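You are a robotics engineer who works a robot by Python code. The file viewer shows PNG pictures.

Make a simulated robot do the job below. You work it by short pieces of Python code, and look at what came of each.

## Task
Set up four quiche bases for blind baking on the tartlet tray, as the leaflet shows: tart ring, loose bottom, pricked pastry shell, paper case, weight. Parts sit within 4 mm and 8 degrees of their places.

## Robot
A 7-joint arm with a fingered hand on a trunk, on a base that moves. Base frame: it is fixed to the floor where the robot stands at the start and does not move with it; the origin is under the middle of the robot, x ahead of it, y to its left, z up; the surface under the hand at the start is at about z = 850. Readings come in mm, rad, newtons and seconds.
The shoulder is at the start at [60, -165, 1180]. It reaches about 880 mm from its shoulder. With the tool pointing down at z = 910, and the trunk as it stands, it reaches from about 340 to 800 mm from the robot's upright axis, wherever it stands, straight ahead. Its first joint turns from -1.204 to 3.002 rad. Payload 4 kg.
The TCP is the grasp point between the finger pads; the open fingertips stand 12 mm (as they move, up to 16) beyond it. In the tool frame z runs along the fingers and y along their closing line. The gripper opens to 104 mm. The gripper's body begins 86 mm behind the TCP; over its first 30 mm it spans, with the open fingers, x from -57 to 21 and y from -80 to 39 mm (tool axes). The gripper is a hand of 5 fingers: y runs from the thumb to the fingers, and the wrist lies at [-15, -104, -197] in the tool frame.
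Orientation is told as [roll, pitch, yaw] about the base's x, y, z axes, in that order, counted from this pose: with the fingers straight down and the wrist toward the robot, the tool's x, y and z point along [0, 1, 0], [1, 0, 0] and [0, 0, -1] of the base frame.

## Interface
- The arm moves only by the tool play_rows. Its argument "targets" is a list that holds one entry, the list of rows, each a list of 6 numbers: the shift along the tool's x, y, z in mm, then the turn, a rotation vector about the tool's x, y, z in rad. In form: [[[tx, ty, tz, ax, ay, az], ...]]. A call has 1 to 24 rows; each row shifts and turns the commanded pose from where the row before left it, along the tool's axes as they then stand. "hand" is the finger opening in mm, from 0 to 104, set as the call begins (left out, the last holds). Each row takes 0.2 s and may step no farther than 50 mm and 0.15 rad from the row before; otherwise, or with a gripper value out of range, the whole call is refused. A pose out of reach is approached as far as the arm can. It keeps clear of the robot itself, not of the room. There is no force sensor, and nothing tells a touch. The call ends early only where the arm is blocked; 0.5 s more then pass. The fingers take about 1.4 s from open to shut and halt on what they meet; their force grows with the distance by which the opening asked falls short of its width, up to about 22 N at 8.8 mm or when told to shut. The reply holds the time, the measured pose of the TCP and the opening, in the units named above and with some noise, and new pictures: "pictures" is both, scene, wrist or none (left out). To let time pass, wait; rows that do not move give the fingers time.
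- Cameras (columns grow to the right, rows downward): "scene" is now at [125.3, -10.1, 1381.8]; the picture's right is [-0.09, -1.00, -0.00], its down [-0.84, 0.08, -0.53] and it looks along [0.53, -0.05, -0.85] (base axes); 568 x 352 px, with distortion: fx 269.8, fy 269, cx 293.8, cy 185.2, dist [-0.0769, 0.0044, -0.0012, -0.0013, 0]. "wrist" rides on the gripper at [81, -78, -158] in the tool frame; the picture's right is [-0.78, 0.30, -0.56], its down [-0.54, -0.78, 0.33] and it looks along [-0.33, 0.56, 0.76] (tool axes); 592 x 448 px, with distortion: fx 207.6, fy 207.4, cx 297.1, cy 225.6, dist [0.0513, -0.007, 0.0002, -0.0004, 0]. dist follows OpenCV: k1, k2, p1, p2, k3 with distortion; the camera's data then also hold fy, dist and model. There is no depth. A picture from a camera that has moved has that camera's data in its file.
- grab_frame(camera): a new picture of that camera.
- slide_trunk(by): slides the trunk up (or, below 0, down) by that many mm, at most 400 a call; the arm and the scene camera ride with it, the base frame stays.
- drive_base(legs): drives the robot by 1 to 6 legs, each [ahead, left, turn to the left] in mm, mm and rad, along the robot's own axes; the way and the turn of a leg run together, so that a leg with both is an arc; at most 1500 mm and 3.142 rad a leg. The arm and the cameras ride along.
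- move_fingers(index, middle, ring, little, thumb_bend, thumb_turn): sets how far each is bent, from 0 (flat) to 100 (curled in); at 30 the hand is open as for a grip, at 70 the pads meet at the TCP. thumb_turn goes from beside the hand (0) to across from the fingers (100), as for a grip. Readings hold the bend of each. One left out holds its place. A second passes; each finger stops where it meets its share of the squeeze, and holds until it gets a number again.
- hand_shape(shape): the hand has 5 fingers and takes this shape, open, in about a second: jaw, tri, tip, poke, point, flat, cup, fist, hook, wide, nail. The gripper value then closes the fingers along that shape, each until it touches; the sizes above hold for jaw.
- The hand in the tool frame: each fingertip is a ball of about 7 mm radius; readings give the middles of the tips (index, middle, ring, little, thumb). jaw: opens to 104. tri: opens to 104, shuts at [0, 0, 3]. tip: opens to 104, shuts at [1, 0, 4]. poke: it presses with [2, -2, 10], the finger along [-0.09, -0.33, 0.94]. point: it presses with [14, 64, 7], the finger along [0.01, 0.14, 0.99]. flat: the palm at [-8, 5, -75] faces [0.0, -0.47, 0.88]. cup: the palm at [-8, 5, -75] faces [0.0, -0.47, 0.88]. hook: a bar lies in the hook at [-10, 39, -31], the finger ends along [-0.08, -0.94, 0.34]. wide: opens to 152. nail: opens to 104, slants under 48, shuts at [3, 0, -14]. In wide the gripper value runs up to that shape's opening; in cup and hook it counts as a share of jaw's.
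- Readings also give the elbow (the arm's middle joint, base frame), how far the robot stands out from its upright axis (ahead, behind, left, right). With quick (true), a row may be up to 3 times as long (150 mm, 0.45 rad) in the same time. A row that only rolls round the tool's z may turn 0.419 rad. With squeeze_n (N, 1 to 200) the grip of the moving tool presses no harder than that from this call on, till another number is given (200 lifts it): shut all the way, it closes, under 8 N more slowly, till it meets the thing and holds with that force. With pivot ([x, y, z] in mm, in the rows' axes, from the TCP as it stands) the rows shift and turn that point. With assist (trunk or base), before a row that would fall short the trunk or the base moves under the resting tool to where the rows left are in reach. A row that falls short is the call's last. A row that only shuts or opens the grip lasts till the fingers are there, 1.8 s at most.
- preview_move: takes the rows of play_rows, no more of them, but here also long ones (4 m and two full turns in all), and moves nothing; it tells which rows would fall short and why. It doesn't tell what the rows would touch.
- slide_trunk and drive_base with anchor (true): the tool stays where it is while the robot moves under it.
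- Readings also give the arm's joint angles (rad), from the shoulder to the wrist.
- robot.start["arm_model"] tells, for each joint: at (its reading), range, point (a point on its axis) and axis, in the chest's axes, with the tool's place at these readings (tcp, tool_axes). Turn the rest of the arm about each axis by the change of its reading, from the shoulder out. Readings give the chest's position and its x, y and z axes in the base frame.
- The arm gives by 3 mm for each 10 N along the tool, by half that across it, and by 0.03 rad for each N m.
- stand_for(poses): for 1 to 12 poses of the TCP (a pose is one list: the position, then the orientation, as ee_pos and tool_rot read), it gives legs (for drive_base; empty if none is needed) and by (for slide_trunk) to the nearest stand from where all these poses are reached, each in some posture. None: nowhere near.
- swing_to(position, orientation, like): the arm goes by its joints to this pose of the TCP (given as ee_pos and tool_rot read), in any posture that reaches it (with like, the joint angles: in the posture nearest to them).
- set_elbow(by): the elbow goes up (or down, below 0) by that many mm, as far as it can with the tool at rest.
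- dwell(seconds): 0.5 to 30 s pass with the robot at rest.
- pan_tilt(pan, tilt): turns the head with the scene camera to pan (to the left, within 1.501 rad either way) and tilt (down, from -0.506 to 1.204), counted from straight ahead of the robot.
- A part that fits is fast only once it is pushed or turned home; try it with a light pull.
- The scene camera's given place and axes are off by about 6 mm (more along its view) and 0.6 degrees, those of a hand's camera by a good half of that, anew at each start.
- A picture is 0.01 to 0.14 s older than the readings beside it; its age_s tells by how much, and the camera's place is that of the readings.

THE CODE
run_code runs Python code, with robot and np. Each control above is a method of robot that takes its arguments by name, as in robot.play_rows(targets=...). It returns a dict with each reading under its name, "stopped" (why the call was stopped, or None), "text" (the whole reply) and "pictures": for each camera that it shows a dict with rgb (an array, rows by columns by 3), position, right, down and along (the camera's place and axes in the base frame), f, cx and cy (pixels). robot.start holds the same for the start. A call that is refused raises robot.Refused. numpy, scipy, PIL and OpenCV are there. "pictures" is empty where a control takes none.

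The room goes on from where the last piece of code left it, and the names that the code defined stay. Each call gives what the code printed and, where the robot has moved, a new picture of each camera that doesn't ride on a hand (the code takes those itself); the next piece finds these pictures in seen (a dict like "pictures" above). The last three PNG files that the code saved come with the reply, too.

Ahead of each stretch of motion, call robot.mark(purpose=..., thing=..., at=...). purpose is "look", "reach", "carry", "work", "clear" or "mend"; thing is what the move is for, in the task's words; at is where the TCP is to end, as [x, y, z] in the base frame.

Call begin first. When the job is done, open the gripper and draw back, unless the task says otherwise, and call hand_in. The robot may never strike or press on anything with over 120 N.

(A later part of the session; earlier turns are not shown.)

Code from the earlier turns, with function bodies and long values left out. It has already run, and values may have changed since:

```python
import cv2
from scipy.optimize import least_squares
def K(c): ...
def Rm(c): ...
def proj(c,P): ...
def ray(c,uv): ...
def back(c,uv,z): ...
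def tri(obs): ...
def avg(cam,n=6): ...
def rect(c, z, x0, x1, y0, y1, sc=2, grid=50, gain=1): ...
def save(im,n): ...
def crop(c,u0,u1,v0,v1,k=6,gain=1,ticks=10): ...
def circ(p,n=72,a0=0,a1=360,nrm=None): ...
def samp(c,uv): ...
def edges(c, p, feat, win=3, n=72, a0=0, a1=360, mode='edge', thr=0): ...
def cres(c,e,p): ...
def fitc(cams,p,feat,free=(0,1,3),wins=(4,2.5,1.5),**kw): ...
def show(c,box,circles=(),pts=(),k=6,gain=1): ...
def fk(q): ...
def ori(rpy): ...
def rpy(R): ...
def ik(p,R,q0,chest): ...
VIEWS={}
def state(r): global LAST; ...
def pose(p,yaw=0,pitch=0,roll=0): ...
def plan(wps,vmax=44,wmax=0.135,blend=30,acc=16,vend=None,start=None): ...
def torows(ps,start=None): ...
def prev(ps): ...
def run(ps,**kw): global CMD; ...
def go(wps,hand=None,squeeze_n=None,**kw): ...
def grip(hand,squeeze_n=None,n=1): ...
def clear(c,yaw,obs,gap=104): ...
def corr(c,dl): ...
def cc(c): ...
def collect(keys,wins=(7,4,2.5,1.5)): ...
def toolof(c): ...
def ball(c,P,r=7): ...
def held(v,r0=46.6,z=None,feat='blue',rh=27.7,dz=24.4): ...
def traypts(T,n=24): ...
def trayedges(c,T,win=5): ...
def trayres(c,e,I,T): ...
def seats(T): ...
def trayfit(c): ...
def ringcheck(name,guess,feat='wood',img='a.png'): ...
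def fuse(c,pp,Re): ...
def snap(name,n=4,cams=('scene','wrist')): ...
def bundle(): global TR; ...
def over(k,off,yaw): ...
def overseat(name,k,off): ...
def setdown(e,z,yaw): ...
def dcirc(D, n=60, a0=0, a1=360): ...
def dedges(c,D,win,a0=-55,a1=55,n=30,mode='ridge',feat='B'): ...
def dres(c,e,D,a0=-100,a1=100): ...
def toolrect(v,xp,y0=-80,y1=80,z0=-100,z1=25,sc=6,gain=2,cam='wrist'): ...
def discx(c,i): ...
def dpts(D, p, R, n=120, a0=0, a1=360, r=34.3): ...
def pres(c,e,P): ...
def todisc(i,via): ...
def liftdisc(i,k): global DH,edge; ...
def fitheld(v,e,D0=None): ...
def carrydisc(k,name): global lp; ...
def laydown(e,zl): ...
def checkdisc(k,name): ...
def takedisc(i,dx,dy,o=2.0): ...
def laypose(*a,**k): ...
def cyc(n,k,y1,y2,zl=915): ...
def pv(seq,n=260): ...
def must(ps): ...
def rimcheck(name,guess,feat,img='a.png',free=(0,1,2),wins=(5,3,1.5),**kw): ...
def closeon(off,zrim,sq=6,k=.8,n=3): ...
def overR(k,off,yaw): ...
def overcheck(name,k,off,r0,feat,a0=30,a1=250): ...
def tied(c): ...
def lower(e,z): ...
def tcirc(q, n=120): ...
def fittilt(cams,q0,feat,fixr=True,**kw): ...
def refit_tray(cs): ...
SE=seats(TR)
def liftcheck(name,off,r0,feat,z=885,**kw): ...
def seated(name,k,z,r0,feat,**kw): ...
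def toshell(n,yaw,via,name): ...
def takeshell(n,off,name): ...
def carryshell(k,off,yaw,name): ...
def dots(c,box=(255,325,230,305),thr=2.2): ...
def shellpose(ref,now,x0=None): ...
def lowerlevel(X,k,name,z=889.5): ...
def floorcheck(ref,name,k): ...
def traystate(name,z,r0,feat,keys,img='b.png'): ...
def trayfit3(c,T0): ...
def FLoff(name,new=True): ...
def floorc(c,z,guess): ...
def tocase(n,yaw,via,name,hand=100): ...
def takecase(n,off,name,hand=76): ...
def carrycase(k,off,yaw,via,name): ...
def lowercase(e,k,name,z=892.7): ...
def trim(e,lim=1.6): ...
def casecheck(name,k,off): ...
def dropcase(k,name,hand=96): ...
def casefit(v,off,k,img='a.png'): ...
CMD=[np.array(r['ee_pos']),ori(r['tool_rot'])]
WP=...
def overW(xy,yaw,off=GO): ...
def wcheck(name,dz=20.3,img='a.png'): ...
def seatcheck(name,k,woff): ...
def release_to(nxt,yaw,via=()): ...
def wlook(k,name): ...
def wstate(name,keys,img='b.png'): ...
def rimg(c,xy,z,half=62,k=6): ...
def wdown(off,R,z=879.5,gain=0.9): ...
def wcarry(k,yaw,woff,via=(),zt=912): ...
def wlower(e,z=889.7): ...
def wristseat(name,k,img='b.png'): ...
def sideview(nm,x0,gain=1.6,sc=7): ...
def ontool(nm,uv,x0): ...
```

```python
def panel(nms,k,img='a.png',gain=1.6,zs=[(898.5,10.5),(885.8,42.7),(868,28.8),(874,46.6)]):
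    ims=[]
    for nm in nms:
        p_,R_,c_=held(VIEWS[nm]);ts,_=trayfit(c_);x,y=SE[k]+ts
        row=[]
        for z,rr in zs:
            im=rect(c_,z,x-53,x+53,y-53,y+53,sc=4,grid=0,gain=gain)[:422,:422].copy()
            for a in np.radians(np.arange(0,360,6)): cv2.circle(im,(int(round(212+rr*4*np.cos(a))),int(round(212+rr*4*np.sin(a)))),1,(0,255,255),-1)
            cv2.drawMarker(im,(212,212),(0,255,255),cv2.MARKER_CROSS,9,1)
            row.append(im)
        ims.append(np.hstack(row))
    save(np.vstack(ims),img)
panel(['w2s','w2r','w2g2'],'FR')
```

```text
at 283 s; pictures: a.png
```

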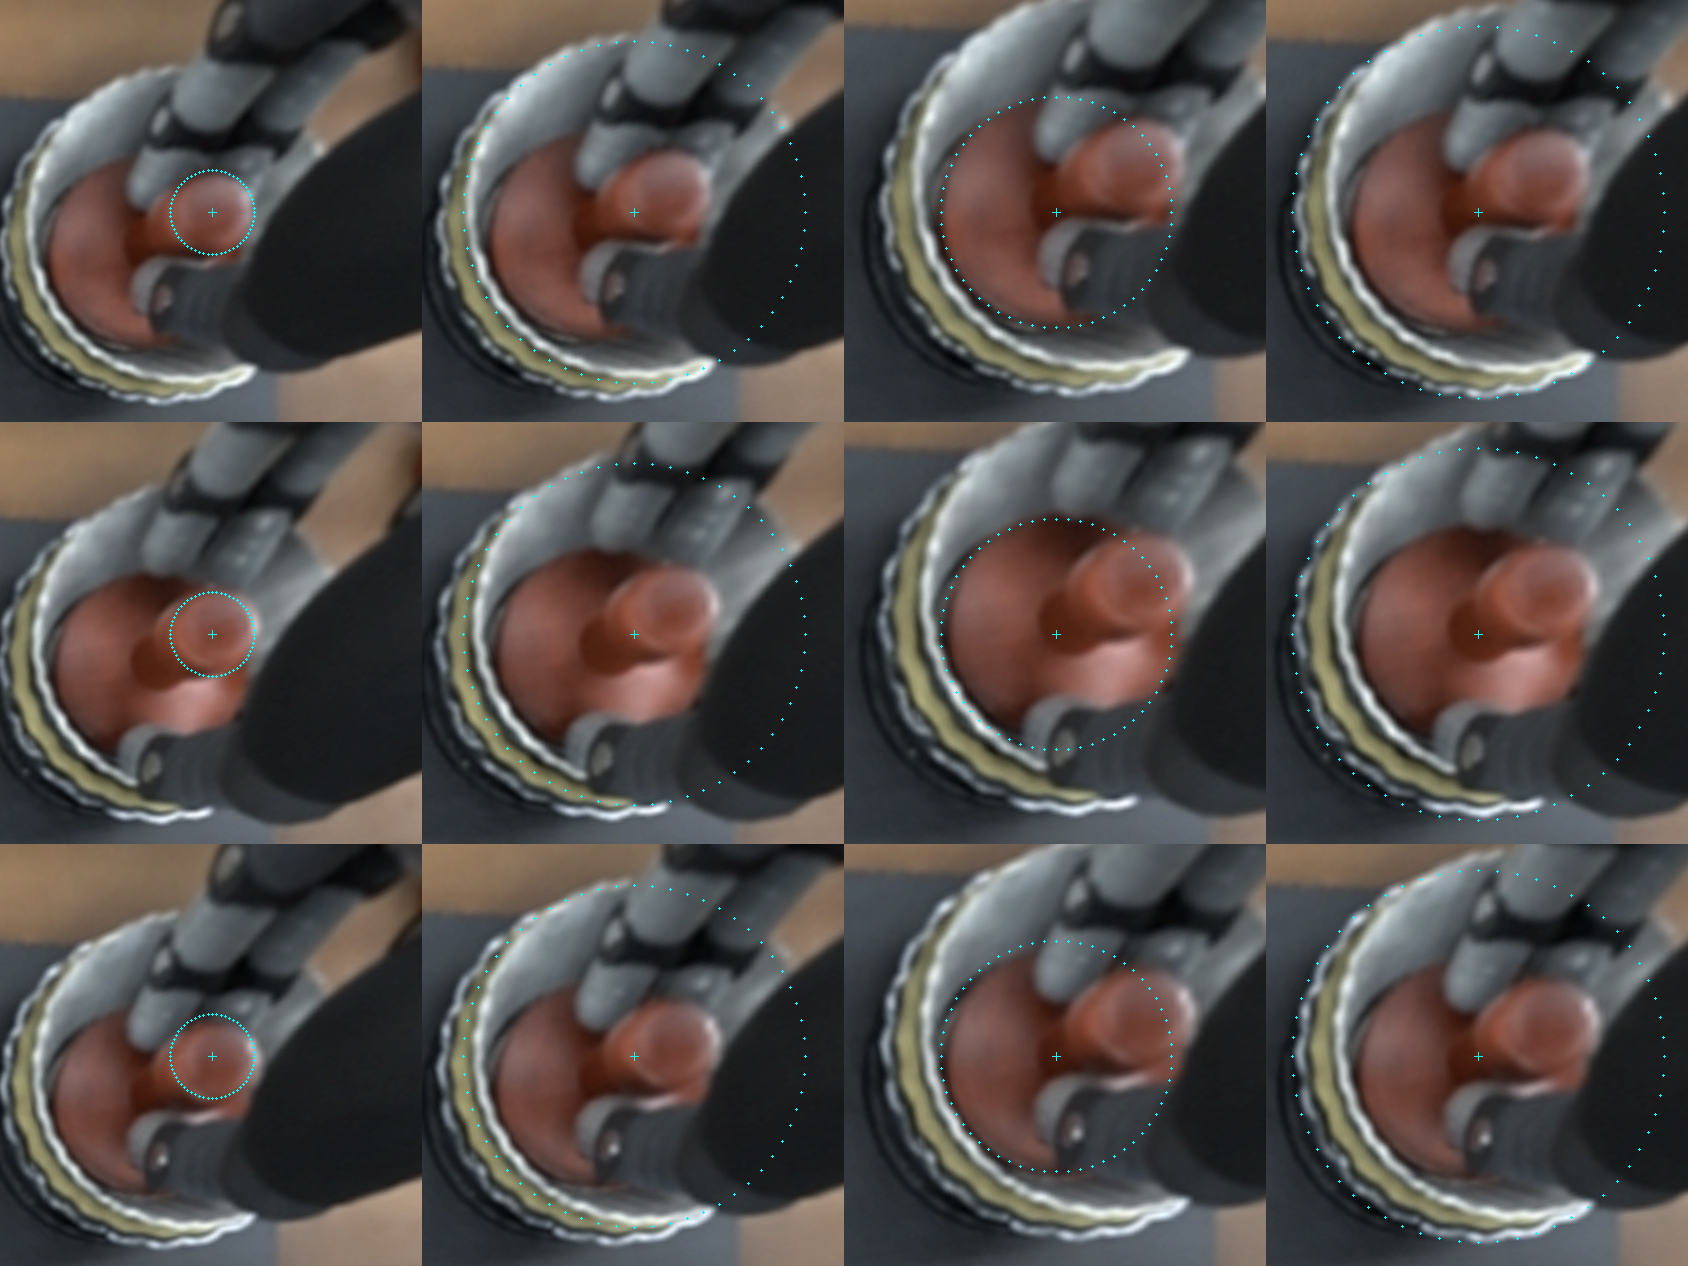

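```python
p0=CMD[0].copy()
run([(p0+[-0.4,0.9,-0.2],CMD[1]),(p0+[-1.0,2.3,-0.4],CMD[1])])
ew,ec=seatcheck('w2m','FR',np.array([-0.5,1.6]))
panel(['w2g2','w2m'],'FR')
```

```text
t 284.4 pos [ 427.2 -127.1  888.2] rpy [  0.1  -0.1 -15. ] gap 15.9 q [ 1.34  0.44 -1.92  1.91 -2.57  1.45 -1.18] elbow [ 297. -413. 1198.] stopped None
   err [ 0.4 -1.4 -1.1] [ 0.08 -0.14 -0.01]
free z [ 424.6 -124.3  872.    28.8] 0.41 tool [ 1.4 -3.2 16.7] | fixed z [ 425.8 -125.4  868.5   28.8] tool [ 0.6 -1.8 20.3] | tilt [ 424.3 -123.8  871.6] [-0.062  0.023] 0.53 p [ 427.3 -126.5  888.8]
tray shift [ 0.6 -1.6] [10, 11, 0, 5] case-seat [ 0.5 -1.7] 0.33 weight-seat fit [-4.9  2.2] hand [-1.9  0.2] tips [[9.5, 12.7, 4.4], [-8.2, 13.8, 3.6], [-25.2, -7.1, -60.2], [-36.1, -7.2, -66.4], [1.2, -16.8, 2.6]]
at 284 s; pictures: scene, a.png
```

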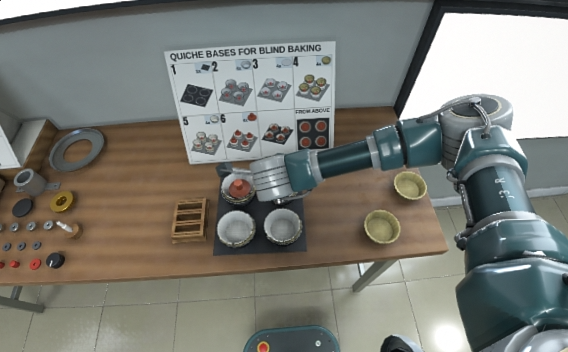

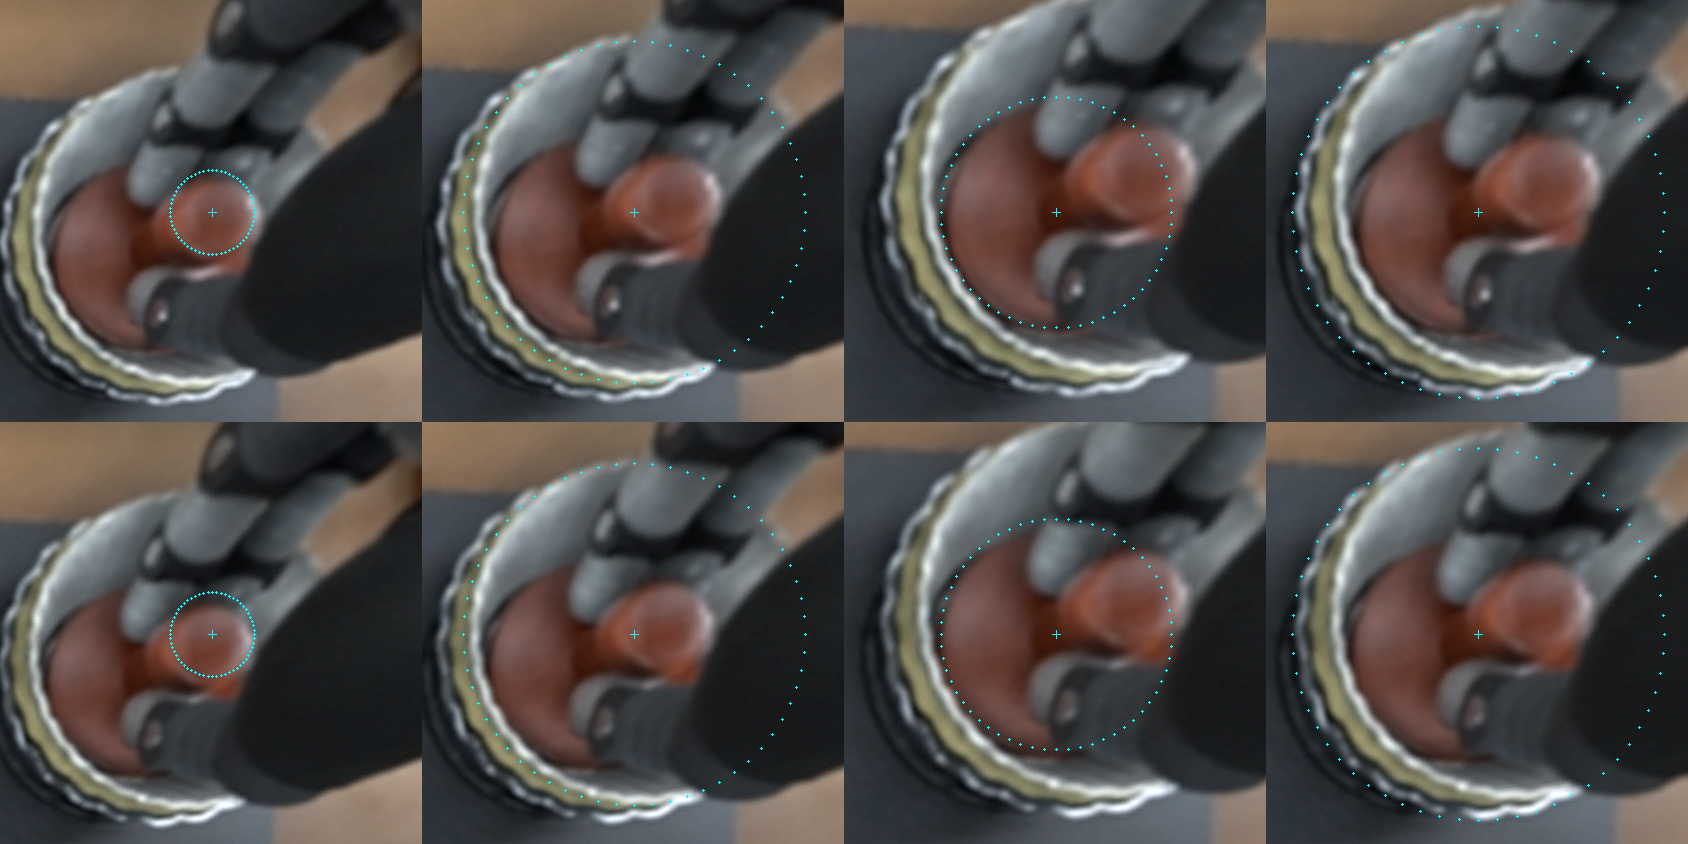

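```python
def wfit(nm,k,g=(0,0),z=868,arcs=((25,125),),show_=False):
    p_,R_,c_=held(VIEWS[nm]);ts,_=trayfit(c_);s=SE[k]+ts;q=np.r_[s+g,z,28.8]
    for win in (3,2,1.5):
        e=np.vstack([edges(c_,q,'wt',win,n=30,a0=a,a1=b) for a,b in arcs])
        r=least_squares(lambda x:cres(c_,e,np.r_[x,q[2:]]),q[:2],loss='cauchy',f_scale=.4);q[:2]=r.x
    print(nm,'weight-seat',(q[:2]-s).round(1),'in tool',(R_.T@(q[:3]-p_)).round(1),len(e),np.median(abs(r.fun)).round(2))
    return np.array(show(c_,(245,335,222,315),[q,np.r_[q[:2],z+30,10.5]],[e],k=6,gain=1.8))
ims=[wfit('w2s','FR',z=870),wfit('w2r','FR',(1,-2),arcs=((-5,120),)),wfit('w2m','FR',(-2.5,0))]
save(np.hstack(ims),'a.png')
```

```text
w2s weight-seat [-1.5  0.1] in tool [ 0.4  0.8 20.4] 29 0.21
w2r weight-seat [ 0.2 -2.5] in tool [-2.1  1.4 22.9] 28 0.46
w2m weight-seat [-2.1 -0.8] in tool [-1.6  1.7 20.8] 26 0.39
at 284 s; pictures: a.png
```

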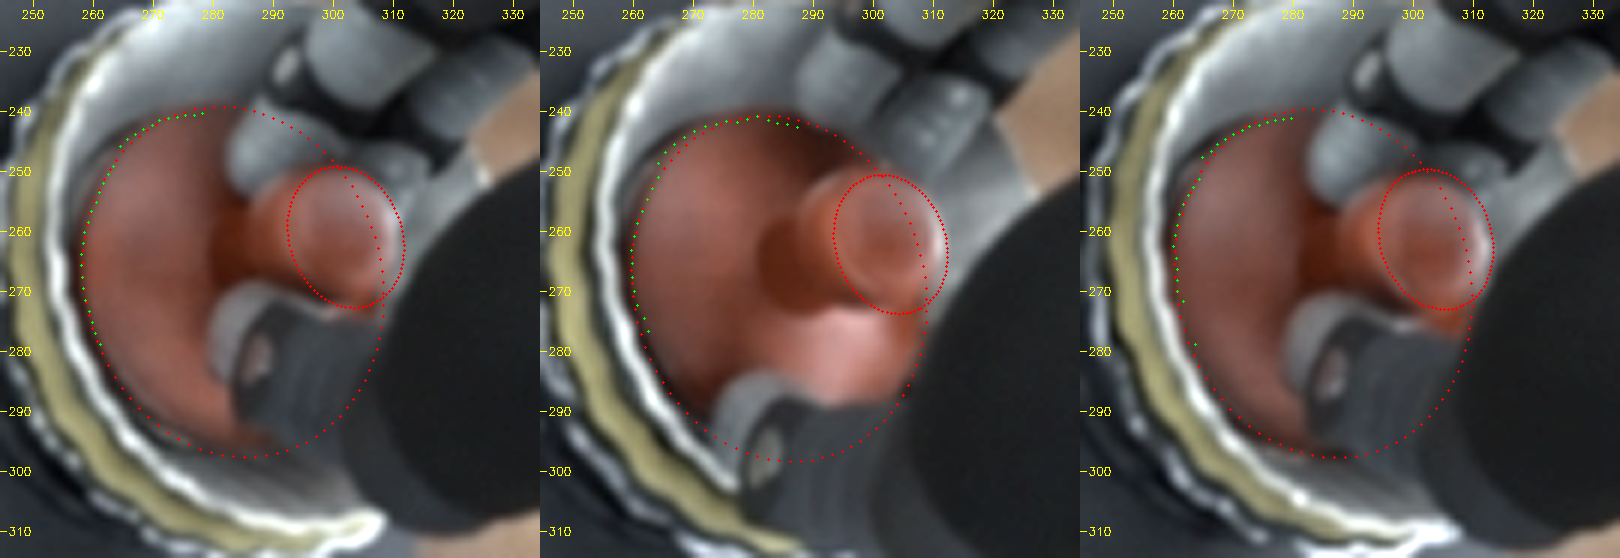

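```python
robot.mark(purpose='clear',thing='weight',at=[*CMD[0][:2],925])
print(LAST['bend'])
r=robot.move_fingers(index=58.5,middle=58.5,thumb_bend=58.5);state(r);print(r['fingertips'],r['bend'],r['shape'])
ew,ec=seatcheck('w2r2','FR',np.array([-0.5,1.6]))
save(np.hstack([wfit('w2m','FR',(-2.5,0)),wfit('w2r2','FR',(-2,-1),arcs=((5,120),))]),'a.png')
```

```text
[66.0, 65.0, 98.0, 99.0, 63.0, 100.0]
t 285.7 pos [ 427.1 -126.9  888.2] rpy [  0.1  -0.1 -15. ] gap 27.9 q [ 1.34  0.44 -1.92  1.91 -2.57  1.45 -1.18] elbow [ 297. -413. 1198.] stopped None
[[5.9, 19.6, 3.7], [-10.0, 19.8, 3.2], [-24.7, -6.4, -61.2], [-35.6, -6.6, -66.7], [-1.2, -22.7, 1.8]] [61.0, 61.0, 99.0, 100.0, 58.0, 100.0] fingers
free z [ 424.  -123.7  874.1   28.8] 0.43 tool [ 1.7 -3.8 14.7] | fixed z [ 425.8 -125.6  868.5   28.8] tool [ 0.2 -1.6 20.3] | tilt [ 423.2 -123.   875.8] [0.022 0.034] 0.59 p [ 427.2 -126.3  888.8]
tray shift [ 0.7 -1.6] [10, 11, 0, 4] case-seat [ 0.5 -1.7] 0.36 weight-seat fit [-4.9  1.9] hand [-2.   0.4] tips [[5.9, 19.6, 3.7], [-10.0, 19.8, 3.2], [-24.7, -6.4, -61.2], [-35.6, -6.6, -66.7], [-1.2, -22.7, 1.8]]
w2m weight-seat [-2.1 -0.8] in tool [-1.6  1.7 20.8] 26 0.39
w2r2 weight-seat [-3.1 -0.4] in tool [-1.6  0.8 20.8] 26 0.4
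at 286 s; pictures: scene, a.png
```

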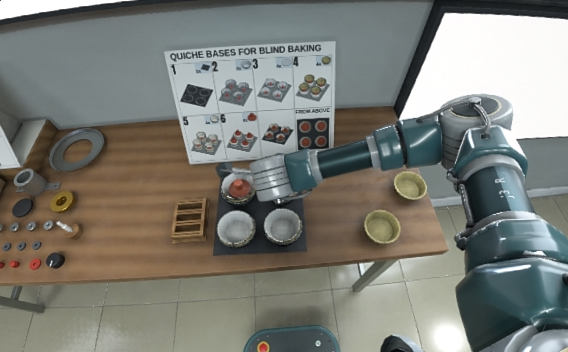

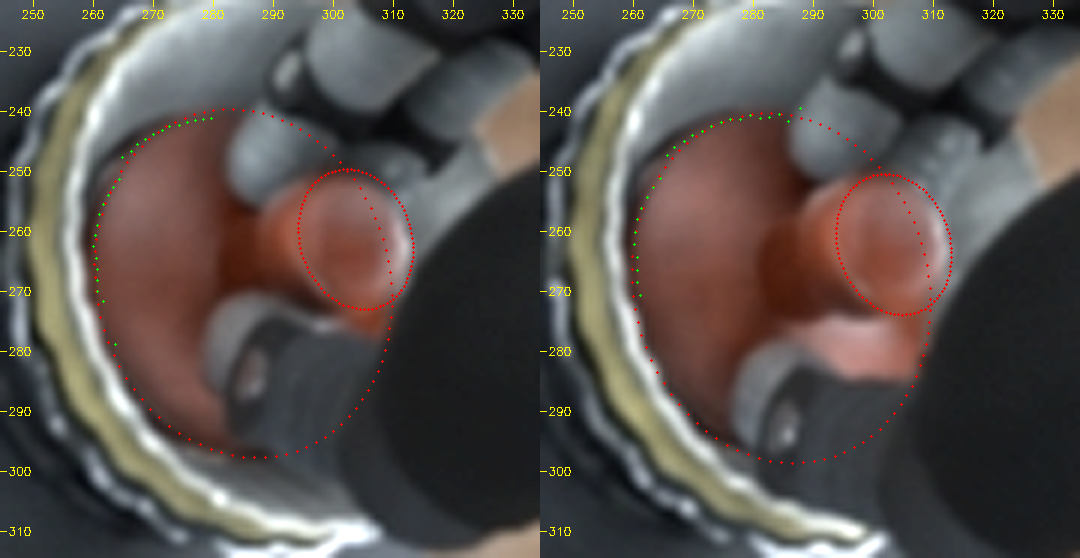

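```python
def rise(z=916,fw=1.5):
    p0=CMD[0].copy();d=CMD[1][:,1]*fw
    return [(p0+d+[0,0,3],CMD[1]),(p0+d+[0,0,9],CMD[1]),(p0+d+[0,0,17],CMD[1]),(np.r_[(p0+d)[:2],z],CMD[1])]
ps=rise();must(ps);run(ps)
WP['FL']=SE['FL']+[3.9,-2.7]+[0.3,-1.0]
GO=np.array([0.2,2.2])
t=overW(WP['FL'],-15,GO)
ps=plan([pose([(CMD[0][0]+t[0])/2,(CMD[0][1]+t[1])/2,924],-15),pose([*t,916],-15)],vmax=35,acc=12,vend=8,blend=25)
must(ps)
robot.mark(purpose='mend',thing='weight',at=[*t,889.5])
r=run(ps,hand=30);print(r['fingertips'],r['shape'])
v=snap('flh',3);p,R,c=held(v)
save(np.hstack([wfit('flh','FL',(3.9,-2.7),arcs=((-60,120),)),]),'b.png')
panel(['flh'],'FL')
```

```text
4 every row is in reach
t 286.9 pos [ 428.1 -126.6  914.1] rpy [  0.1  -0.1 -15. ] gap 31.3 q [ 1.38  0.46 -1.89  1.95 -2.52  1.48 -1.19] elbow [ 299. -418. 1214.] stopped None
   err [-0.2 -0.6 -1.9] [ 0.08 -0.14 -0.01]
6 every row is in reach
t 288.5 pos [435.2 -15.5 913.5] rpy [  0.   -0.1 -15. ] gap 30.3 q [ 1.35  0.14 -1.83  1.7  -2.45  1.54 -1.18] elbow [ 322. -311. 1199.] stopped None
   err [-0.8  1.1 -2.5] [-0.03 -0.11 -0.01]
[[8.6, 22.1, 3.5], [-9.2, 22.1, 3.7], [-25.2, -7.3, -56.0], [-37.1, -7.5, -62.1], [-0.3, -22.9, 2.7]] tri
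flh weight-seat [ 2.8 -3.2] in tool [-1.4  1.8 45.6] 25 0.17
at 288 s; pictures: scene, b.png, a.png
```

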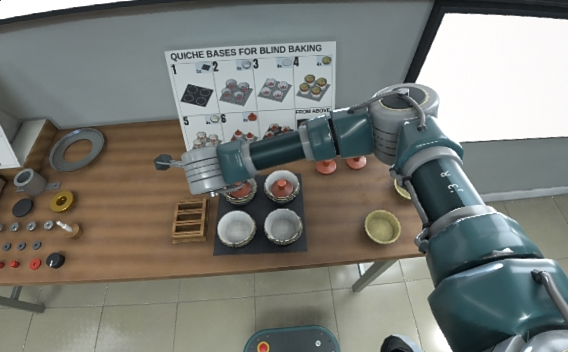

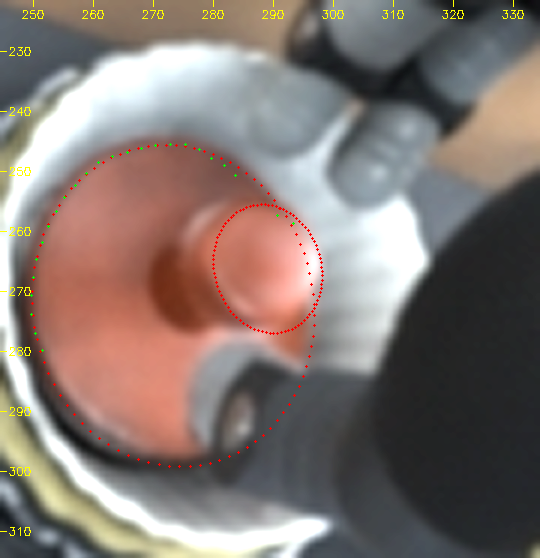

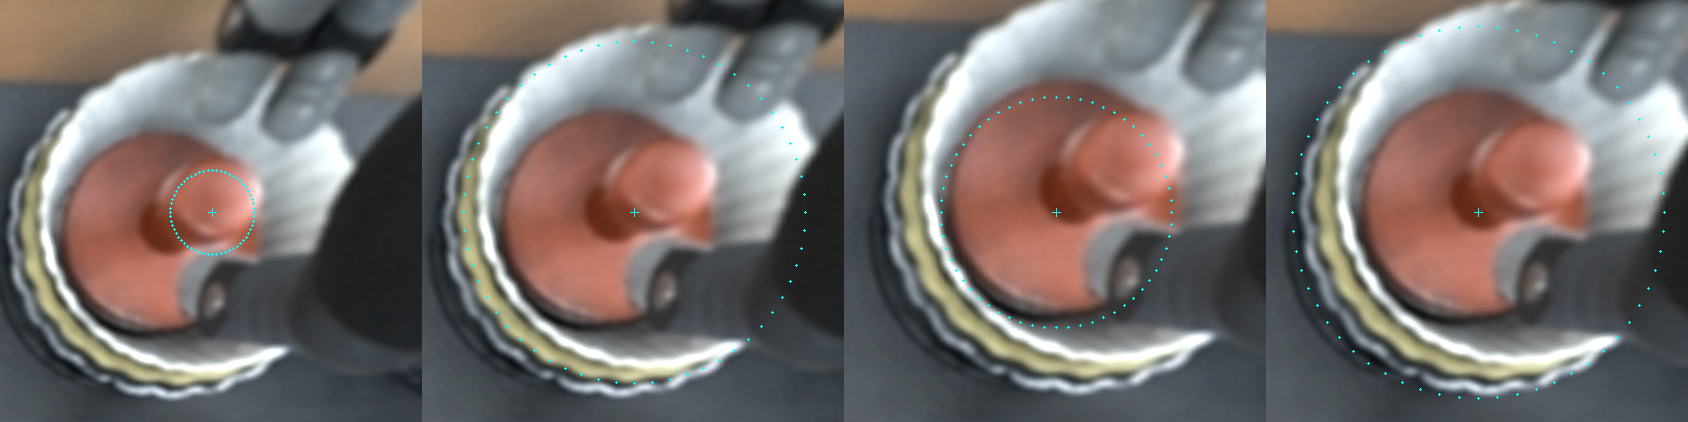

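```python
pp=CMD[0].copy();pp[:2]+=[-0.5,-0.5];m_=pp.copy();m_[2]=903;pp[2]=890
go([(m_,CMD[1]),(pp,CMD[1])],vmax=10,acc=6,vend=4,blend=4)
v=snap('fld',2)
a=wfit('fld','FL',(3.5,-2.8),arcs=((5,120),))
grip(8,squeeze_n=8,n=1)
ew,ec=seatcheck('flg','FL',np.array([0,1.6]))
save(np.hstack([a,wfit('flg','FL',(3.5,-2.8))]),'b.png')
panel(['flg'],'FL')
```

```text
t 289.5 pos [434.1 -17.9 888.9] rpy [  0.   -0.1 -15. ] gap 30.3 q [ 1.31  0.13 -1.87  1.66 -2.49  1.51 -1.16] elbow [ 318. -306. 1188.] stopped None
   err [-1.4 -0.8 -1.1] [-0.03 -0.11 -0.01]
fld weight-seat [ 4.  -3.7] in tool [-0.1  3.9 21.3] 29 0.2
t 290.8 pos [434.4 -18.2 889.2] rpy [  0.1  -0.1 -15. ] gap 16.3 q [ 1.31  0.13 -1.87  1.66 -2.49  1.51 -1.16] elbow [ 318. -306. 1188.] stopped None
   err [-1.1 -1.1 -0.8] [ 0.08 -0.14 -0.01]
   tips [[8.5, 15.0, 3.8], [-8.8, 15.2, 3.2], [-24.3, -7.3, -61.6], [-35.9, -8.2, -66.9], [1.3, -12.6, 2.6]] bend [64.0, 65.0, 100.0, 100.0, 64.0, 100.0]
free z [437.9 -18.2 867.6  28.8] 0.38 tool [-0.1  3.  22. ] | fixed z [437.4 -17.6 869.3  28.8] tool [ 0.4  2.3 20.3] | tilt [438.4 -18.7 867.2] [-0.022 -0.063] 0.33 p [435.  -17.4 889.6]
tray shift [ 0.6 -1.3] [8, 19, 0, 3] case-seat [0.3 1.3] 0.53 weight-seat fit [ 2.9 -3. ] hand [ 2.1 -3.2] tips [[8.5, 15.0, 3.8], [-8.8, 15.2, 3.2], [-24.3, -7.3, -61.6], [-35.9, -8.2, -66.9], [1.3, -12.6, 2.6]]
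flg weight-seat [ 3.2 -3.3] in tool [ 0.2  2.7 21.6] 30 0.21
at 291 s; pictures: scene, b.png, a.png
```

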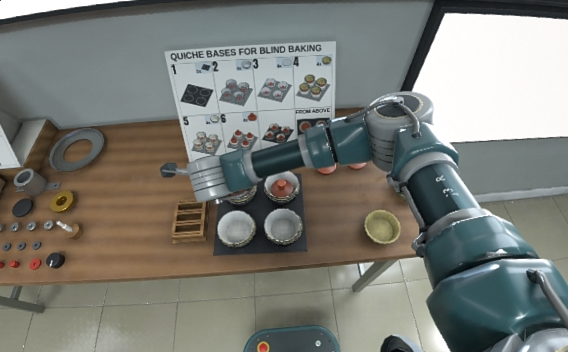

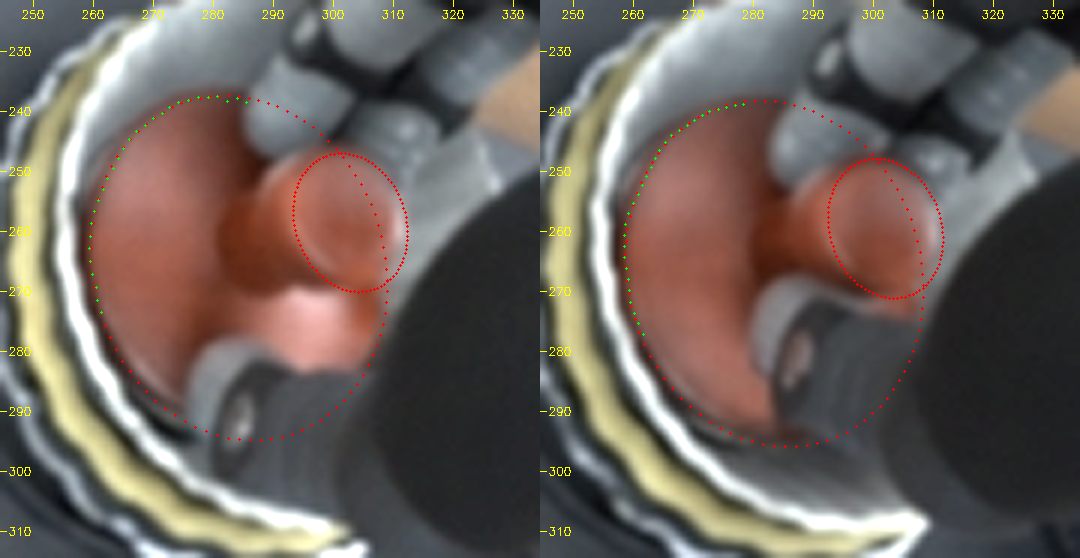

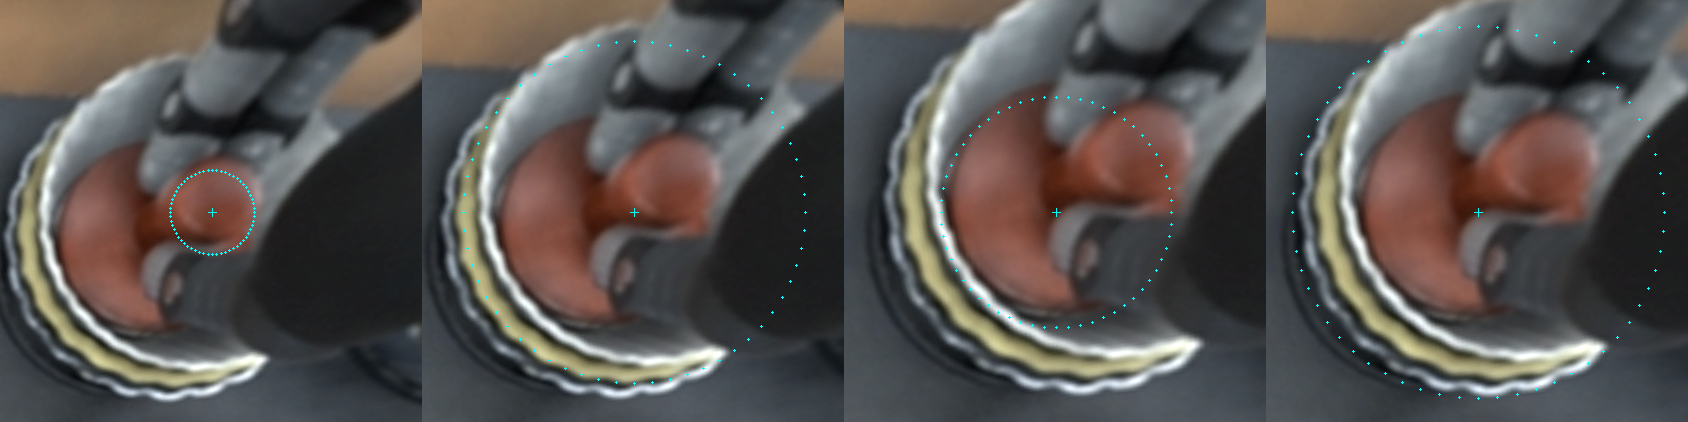

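```python
def casefit(nm,k,g=(0,0),arcs=((10,200),(-75,-45))):
    p_,R_,c_=held(VIEWS[nm]);ts,_=trayfit(c_);s=SE[k]+ts;q=np.r_[s+g,885.8,42.7]
    for win in (3,2,1.5):
        e=np.vstack([edges(c_,q,'B',win,n=max(int((b-a)/4),4),a0=a,a1=b) for a,b in arcs])
        r=least_squares(lambda x:cres(c_,e,np.r_[x,q[2:]]),q[:2],loss='cauchy',f_scale=.4);q[:2]=r.x
    r2=least_squares(lambda x:pres(c_,e,tcirc(np.r_[x[:2],885.8,42.7,x[2:]],240)),np.r_[q[:2],0,0],loss='cauchy',f_scale=.5)
    r3=least_squares(lambda x:cres(c_,e,np.r_[x,42.7]),q[:3],loss='cauchy',f_scale=.4)
    print(nm,'case-seat',(q[:2]-s).round(1),len(e),np.median(abs(r.fun)).round(2),'| tilt',(r2.x[:2]-s).round(1),np.degrees(r2.x[2:]).round(1),np.median(abs(r2.fun)).round(2),'| free z',(r3.x[:2]-s).round(1),r3.x[2].round(1),np.median(abs(r3.fun)).round(2),'hand',(p_[:2]-s).round(1),p_[2].round(1))
    return np.array(show(c_,(228,348,200,330),[q],[e],k=5,gain=1.3))
save(np.hstack([casefit('flh','FL',(3.9,-2.7)),casefit('fld','FL',(6,-4)),casefit('flg','FL',(6,-4))]),'a.png')
save(np.hstack([casefit('w3o','FL',(1,-2)),casefit('w3s','FL',(1,-2)),casefit('w3s2','FL',(-1,-1.5))]),'b.png')
_=[casefit(n,'FR',g) for n,g in [('w2o',(1,0)),('w2s',(1,0)),('w2r',(3,-2.5)),('w2g2',(1,-2.5)),('w2m',(0.5,-1.7)),('w2r2',(0.5,-1.7))]]
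```

```text
flh case-seat [ 3.6 -3.7] 53 0.11 | tilt [ 3.6 -3.7] [-0.3 -0.1] 0.15 | free z [ 3.6 -3.8] 885.5 0.15 hand [ 1.5 -1.5] 913.6
fld case-seat [ 4.7 -4.2] 49 0.2 | tilt [ 4.8 -4.4] [1.9 0.1] 0.13 | free z [ 4.3 -3.7] 887.3 0.18 hand [ 0.3 -2.7] 889.3
flg case-seat [ 4.5 -4.1] 52 0.21 | tilt [ 4.7 -4.1] [1.4 0.2] 0.18 | free z [ 4.1 -3.6] 887.2 0.2 hand [ 0.5 -2.9] 889.6
w3o case-seat [ 0.5 -1.9] 46 0.15 | tilt [ 0.6 -2. ] [1.4 0.1] 0.13 | free z [ 0.2 -1.5] 887.3 0.13 hand [-2.   1.1] 914.9
w3s case-seat [ 1.2 -1.9] 50 0.21 | tilt [ 1.3 -1.9] [0.8 0.3] 0.18 | free z [ 1.1 -1.8] 886.2 0.19 hand [ 1.9 -1.8] 888.3
w3s2 case-seat [-0.8 -1.5] 50 0.22 | tilt [-0.6 -1.6] [1.2 0.3] 0.24 | free z [-1.1 -1. ] 887.3 0.21 hand [-0.4 -1. ] 889.0
w2o case-seat [ 1.1 -0.2] 50 0.19 | tilt [ 1.2 -0.2] [0.3 0.3] 0.17 | free z [ 1.2 -0.3] 885.4 0.15 hand [-0.7  1.5] 909.9
w2s case-seat [ 1.4 -0.5] 49 0.21 | tilt [ 1.5 -0.7] [ 1.4 -0.2] 0.16 | free z [ 1.1 -0.1] 887.1 0.19 hand [-2.5 -0. ] 890.4
w2r case-seat [ 3.1 -2.6] 44 0.19 | tilt [ 3.3 -2.8] [ 1.  -0.6] 0.18 | free z [ 2.8 -2.2] 887.1 0.18 hand [-0.8 -0.1] 890.9
w2g2 case-seat [ 0.9 -2.6] 49 0.2 | tilt [ 1.1 -2.8] [ 1.8 -0.5] 0.16 | free z [ 0.2 -1.8] 888.1 0.15 hand [-2.6 -0.4] 889.5
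w2m case-seat [ 0.5 -1.7] 47 0.2 | tilt [ 0.7 -2.1] [ 1.5 -1.1] 0.16 | free z [-0.1 -1.1] 887.7 0.17 hand [-3.3  1.1] 888.8
w2r2 case-seat [ 0.4 -1.7] 48 0.21 | tilt [ 0.5 -1.8] [ 1.1 -0.1] 0.2 | free z [-0.1 -1.2] 887.3 0.16 hand [-3.5  1.2] 888.8
at 291 s; pictures: a.png, b.png
```

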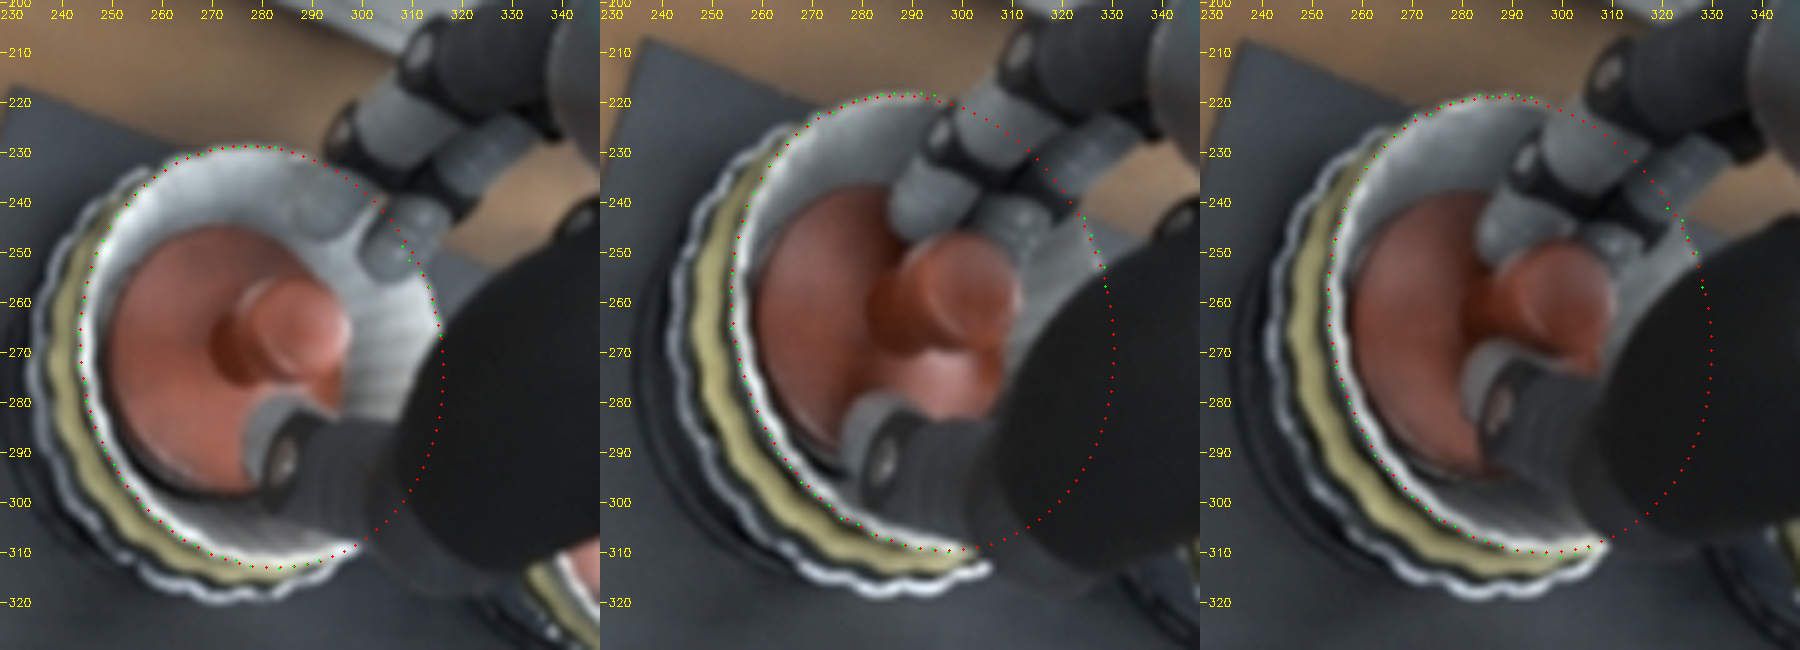

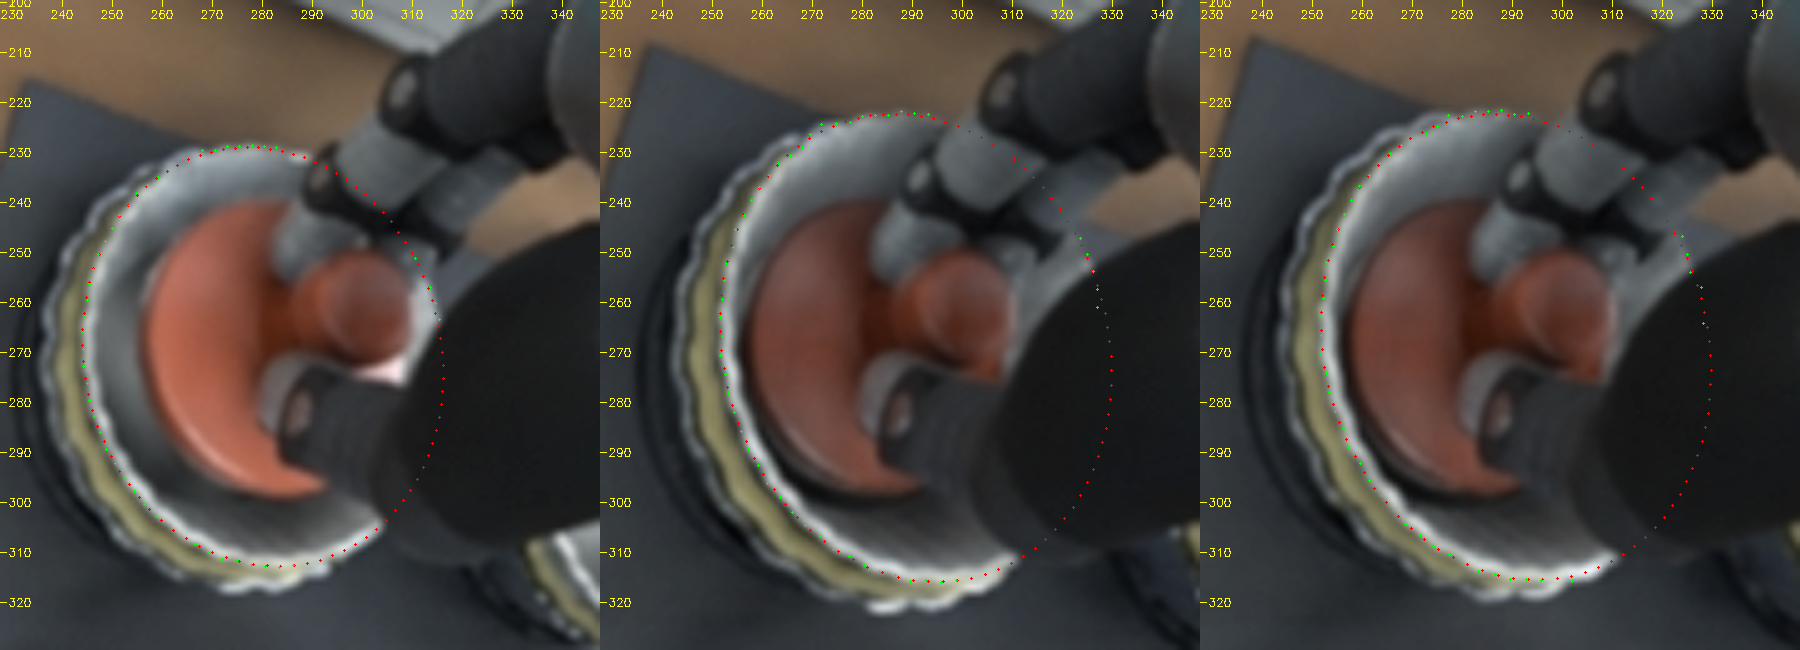

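```python
p0=CMD[0].copy();d=np.array([-3.6,3.8,-0.3])
run([(p0+d*f,CMD[1]) for f in (0.25,0.6,0.88,1)])
v=snap('flm',3);print(LAST['fingertips'])
a=casefit('flm','FL',(1,-0.5));b=wfit('flm','FL',(0,0))
save(a,'b.png');panel(['flg','flm'],'FL')
```

```text
t 291.9 pos [432.8 -14.7 889.1] rpy [  0.   -0.1 -15. ] gap 16.4 q [ 1.31  0.12 -1.87  1.66 -2.49  1.52 -1.15] elbow [ 320. -304. 1187.] stopped None
   err [ 0.9 -1.4 -0.6] [-0.03 -0.11 -0.01]
[[8.5, 15.0, 3.8], [-8.8, 15.2, 3.2], [-25.7, -5.5, -64.8], [-37.0, -4.8, -70.0], [1.3, -12.6, 2.6]]
flm case-seat [ 1.9 -1.4] 51 0.2 | tilt [ 2.  -1.5] [0.8 0.1] 0.18 | free z [ 1.7 -1.2] 886.6 0.22 hand [-3.2  0.7] 889.5
flm weight-seat [ 0.1 -0.3] in tool [-0.1  3.5 21.5] 28 0.42
at 292 s; pictures: scene, b.png, a.png
```

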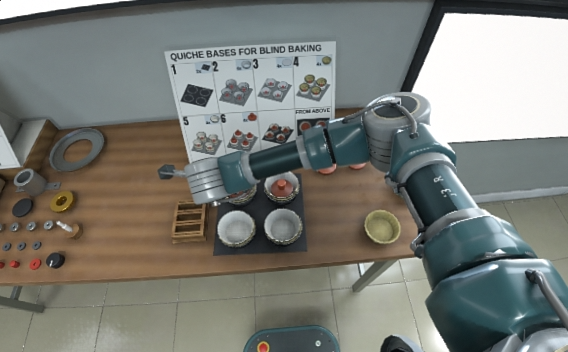

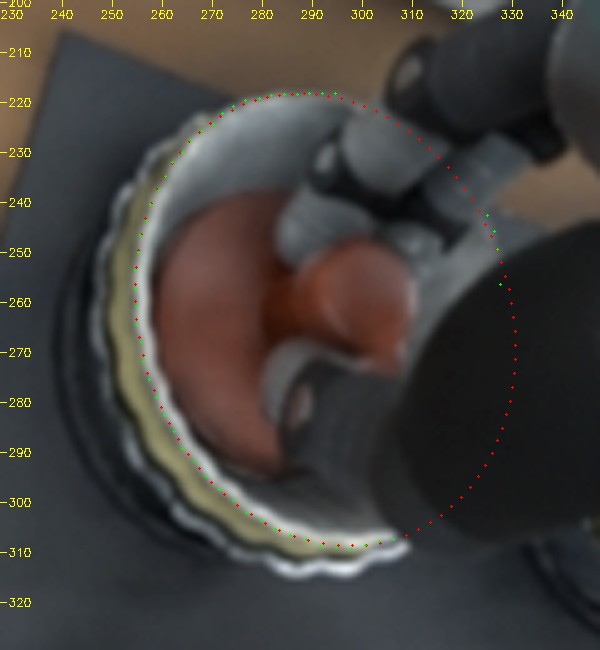

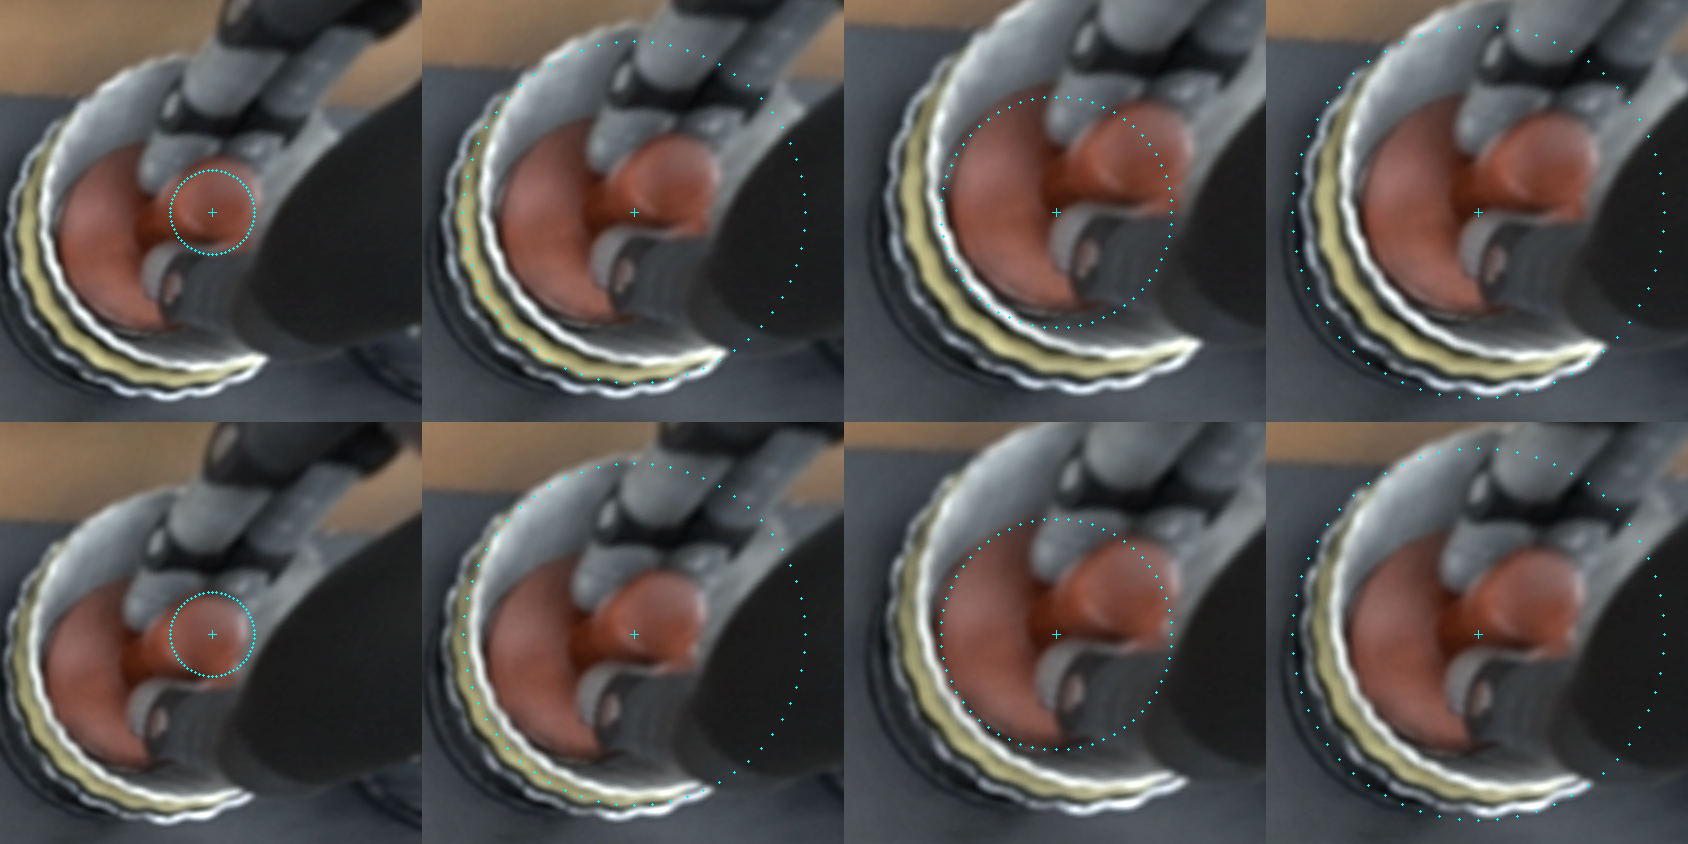

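```python
run([(CMD[0]+[-1.2,0.9,0],CMD[1])])
robot.mark(purpose='clear',thing='weight',at=[*CMD[0][:2],916])
r=robot.move_fingers(index=57,middle=57,thumb_bend=59.5);state(r);print(r['fingertips'],r['bend'],r['shape'])
v=snap('flr',3)
a=casefit('flr','FL',(1,-0.5));b=wfit('flr','FL',(-1,0.5))
save(b,'b.png');panel(['flr'],'FL')
```

```text
t 292.5 pos [430.2 -13.  890.1] rpy [  0.1  -0.1 -15. ] gap 16.4 q [ 1.31  0.12 -1.87  1.66 -2.49  1.52 -1.15] elbow [ 318. -304. 1184.] stopped None
   err [-0.5 -0.6  0.4] [ 0.08 -0.14 -0.01]
t 293.8 pos [430.1 -12.7 890.4] rpy [  0.1  -0.1 -15. ] gap 31.9 q [ 1.31  0.12 -1.87  1.66 -2.49  1.52 -1.15] elbow [ 319. -307. 1185.] stopped None
[[6.4, 24.0, 4.1], [-9.2, 23.8, 3.2], [-25.7, -5.5, -64.8], [-37.0, -4.8, -70.0], [-1.4, -22.0, 3.3]] [57.0, 57.0, 100.0, 100.0, 60.0, 100.0] fingers
flr case-seat [ 1.6 -0.8] 46 0.21 | tilt [ 1.8 -1. ] [ 1.4 -0.2] 0.14 | free z [ 1.  -0.3] 887.4 0.17 hand [-4.5  2.9] 890.0
flr weight-seat [-0.7  1.2] in tool [-0.7  4.1 22. ] 23 0.16
at 294 s; pictures: scene, b.png, a.png
```

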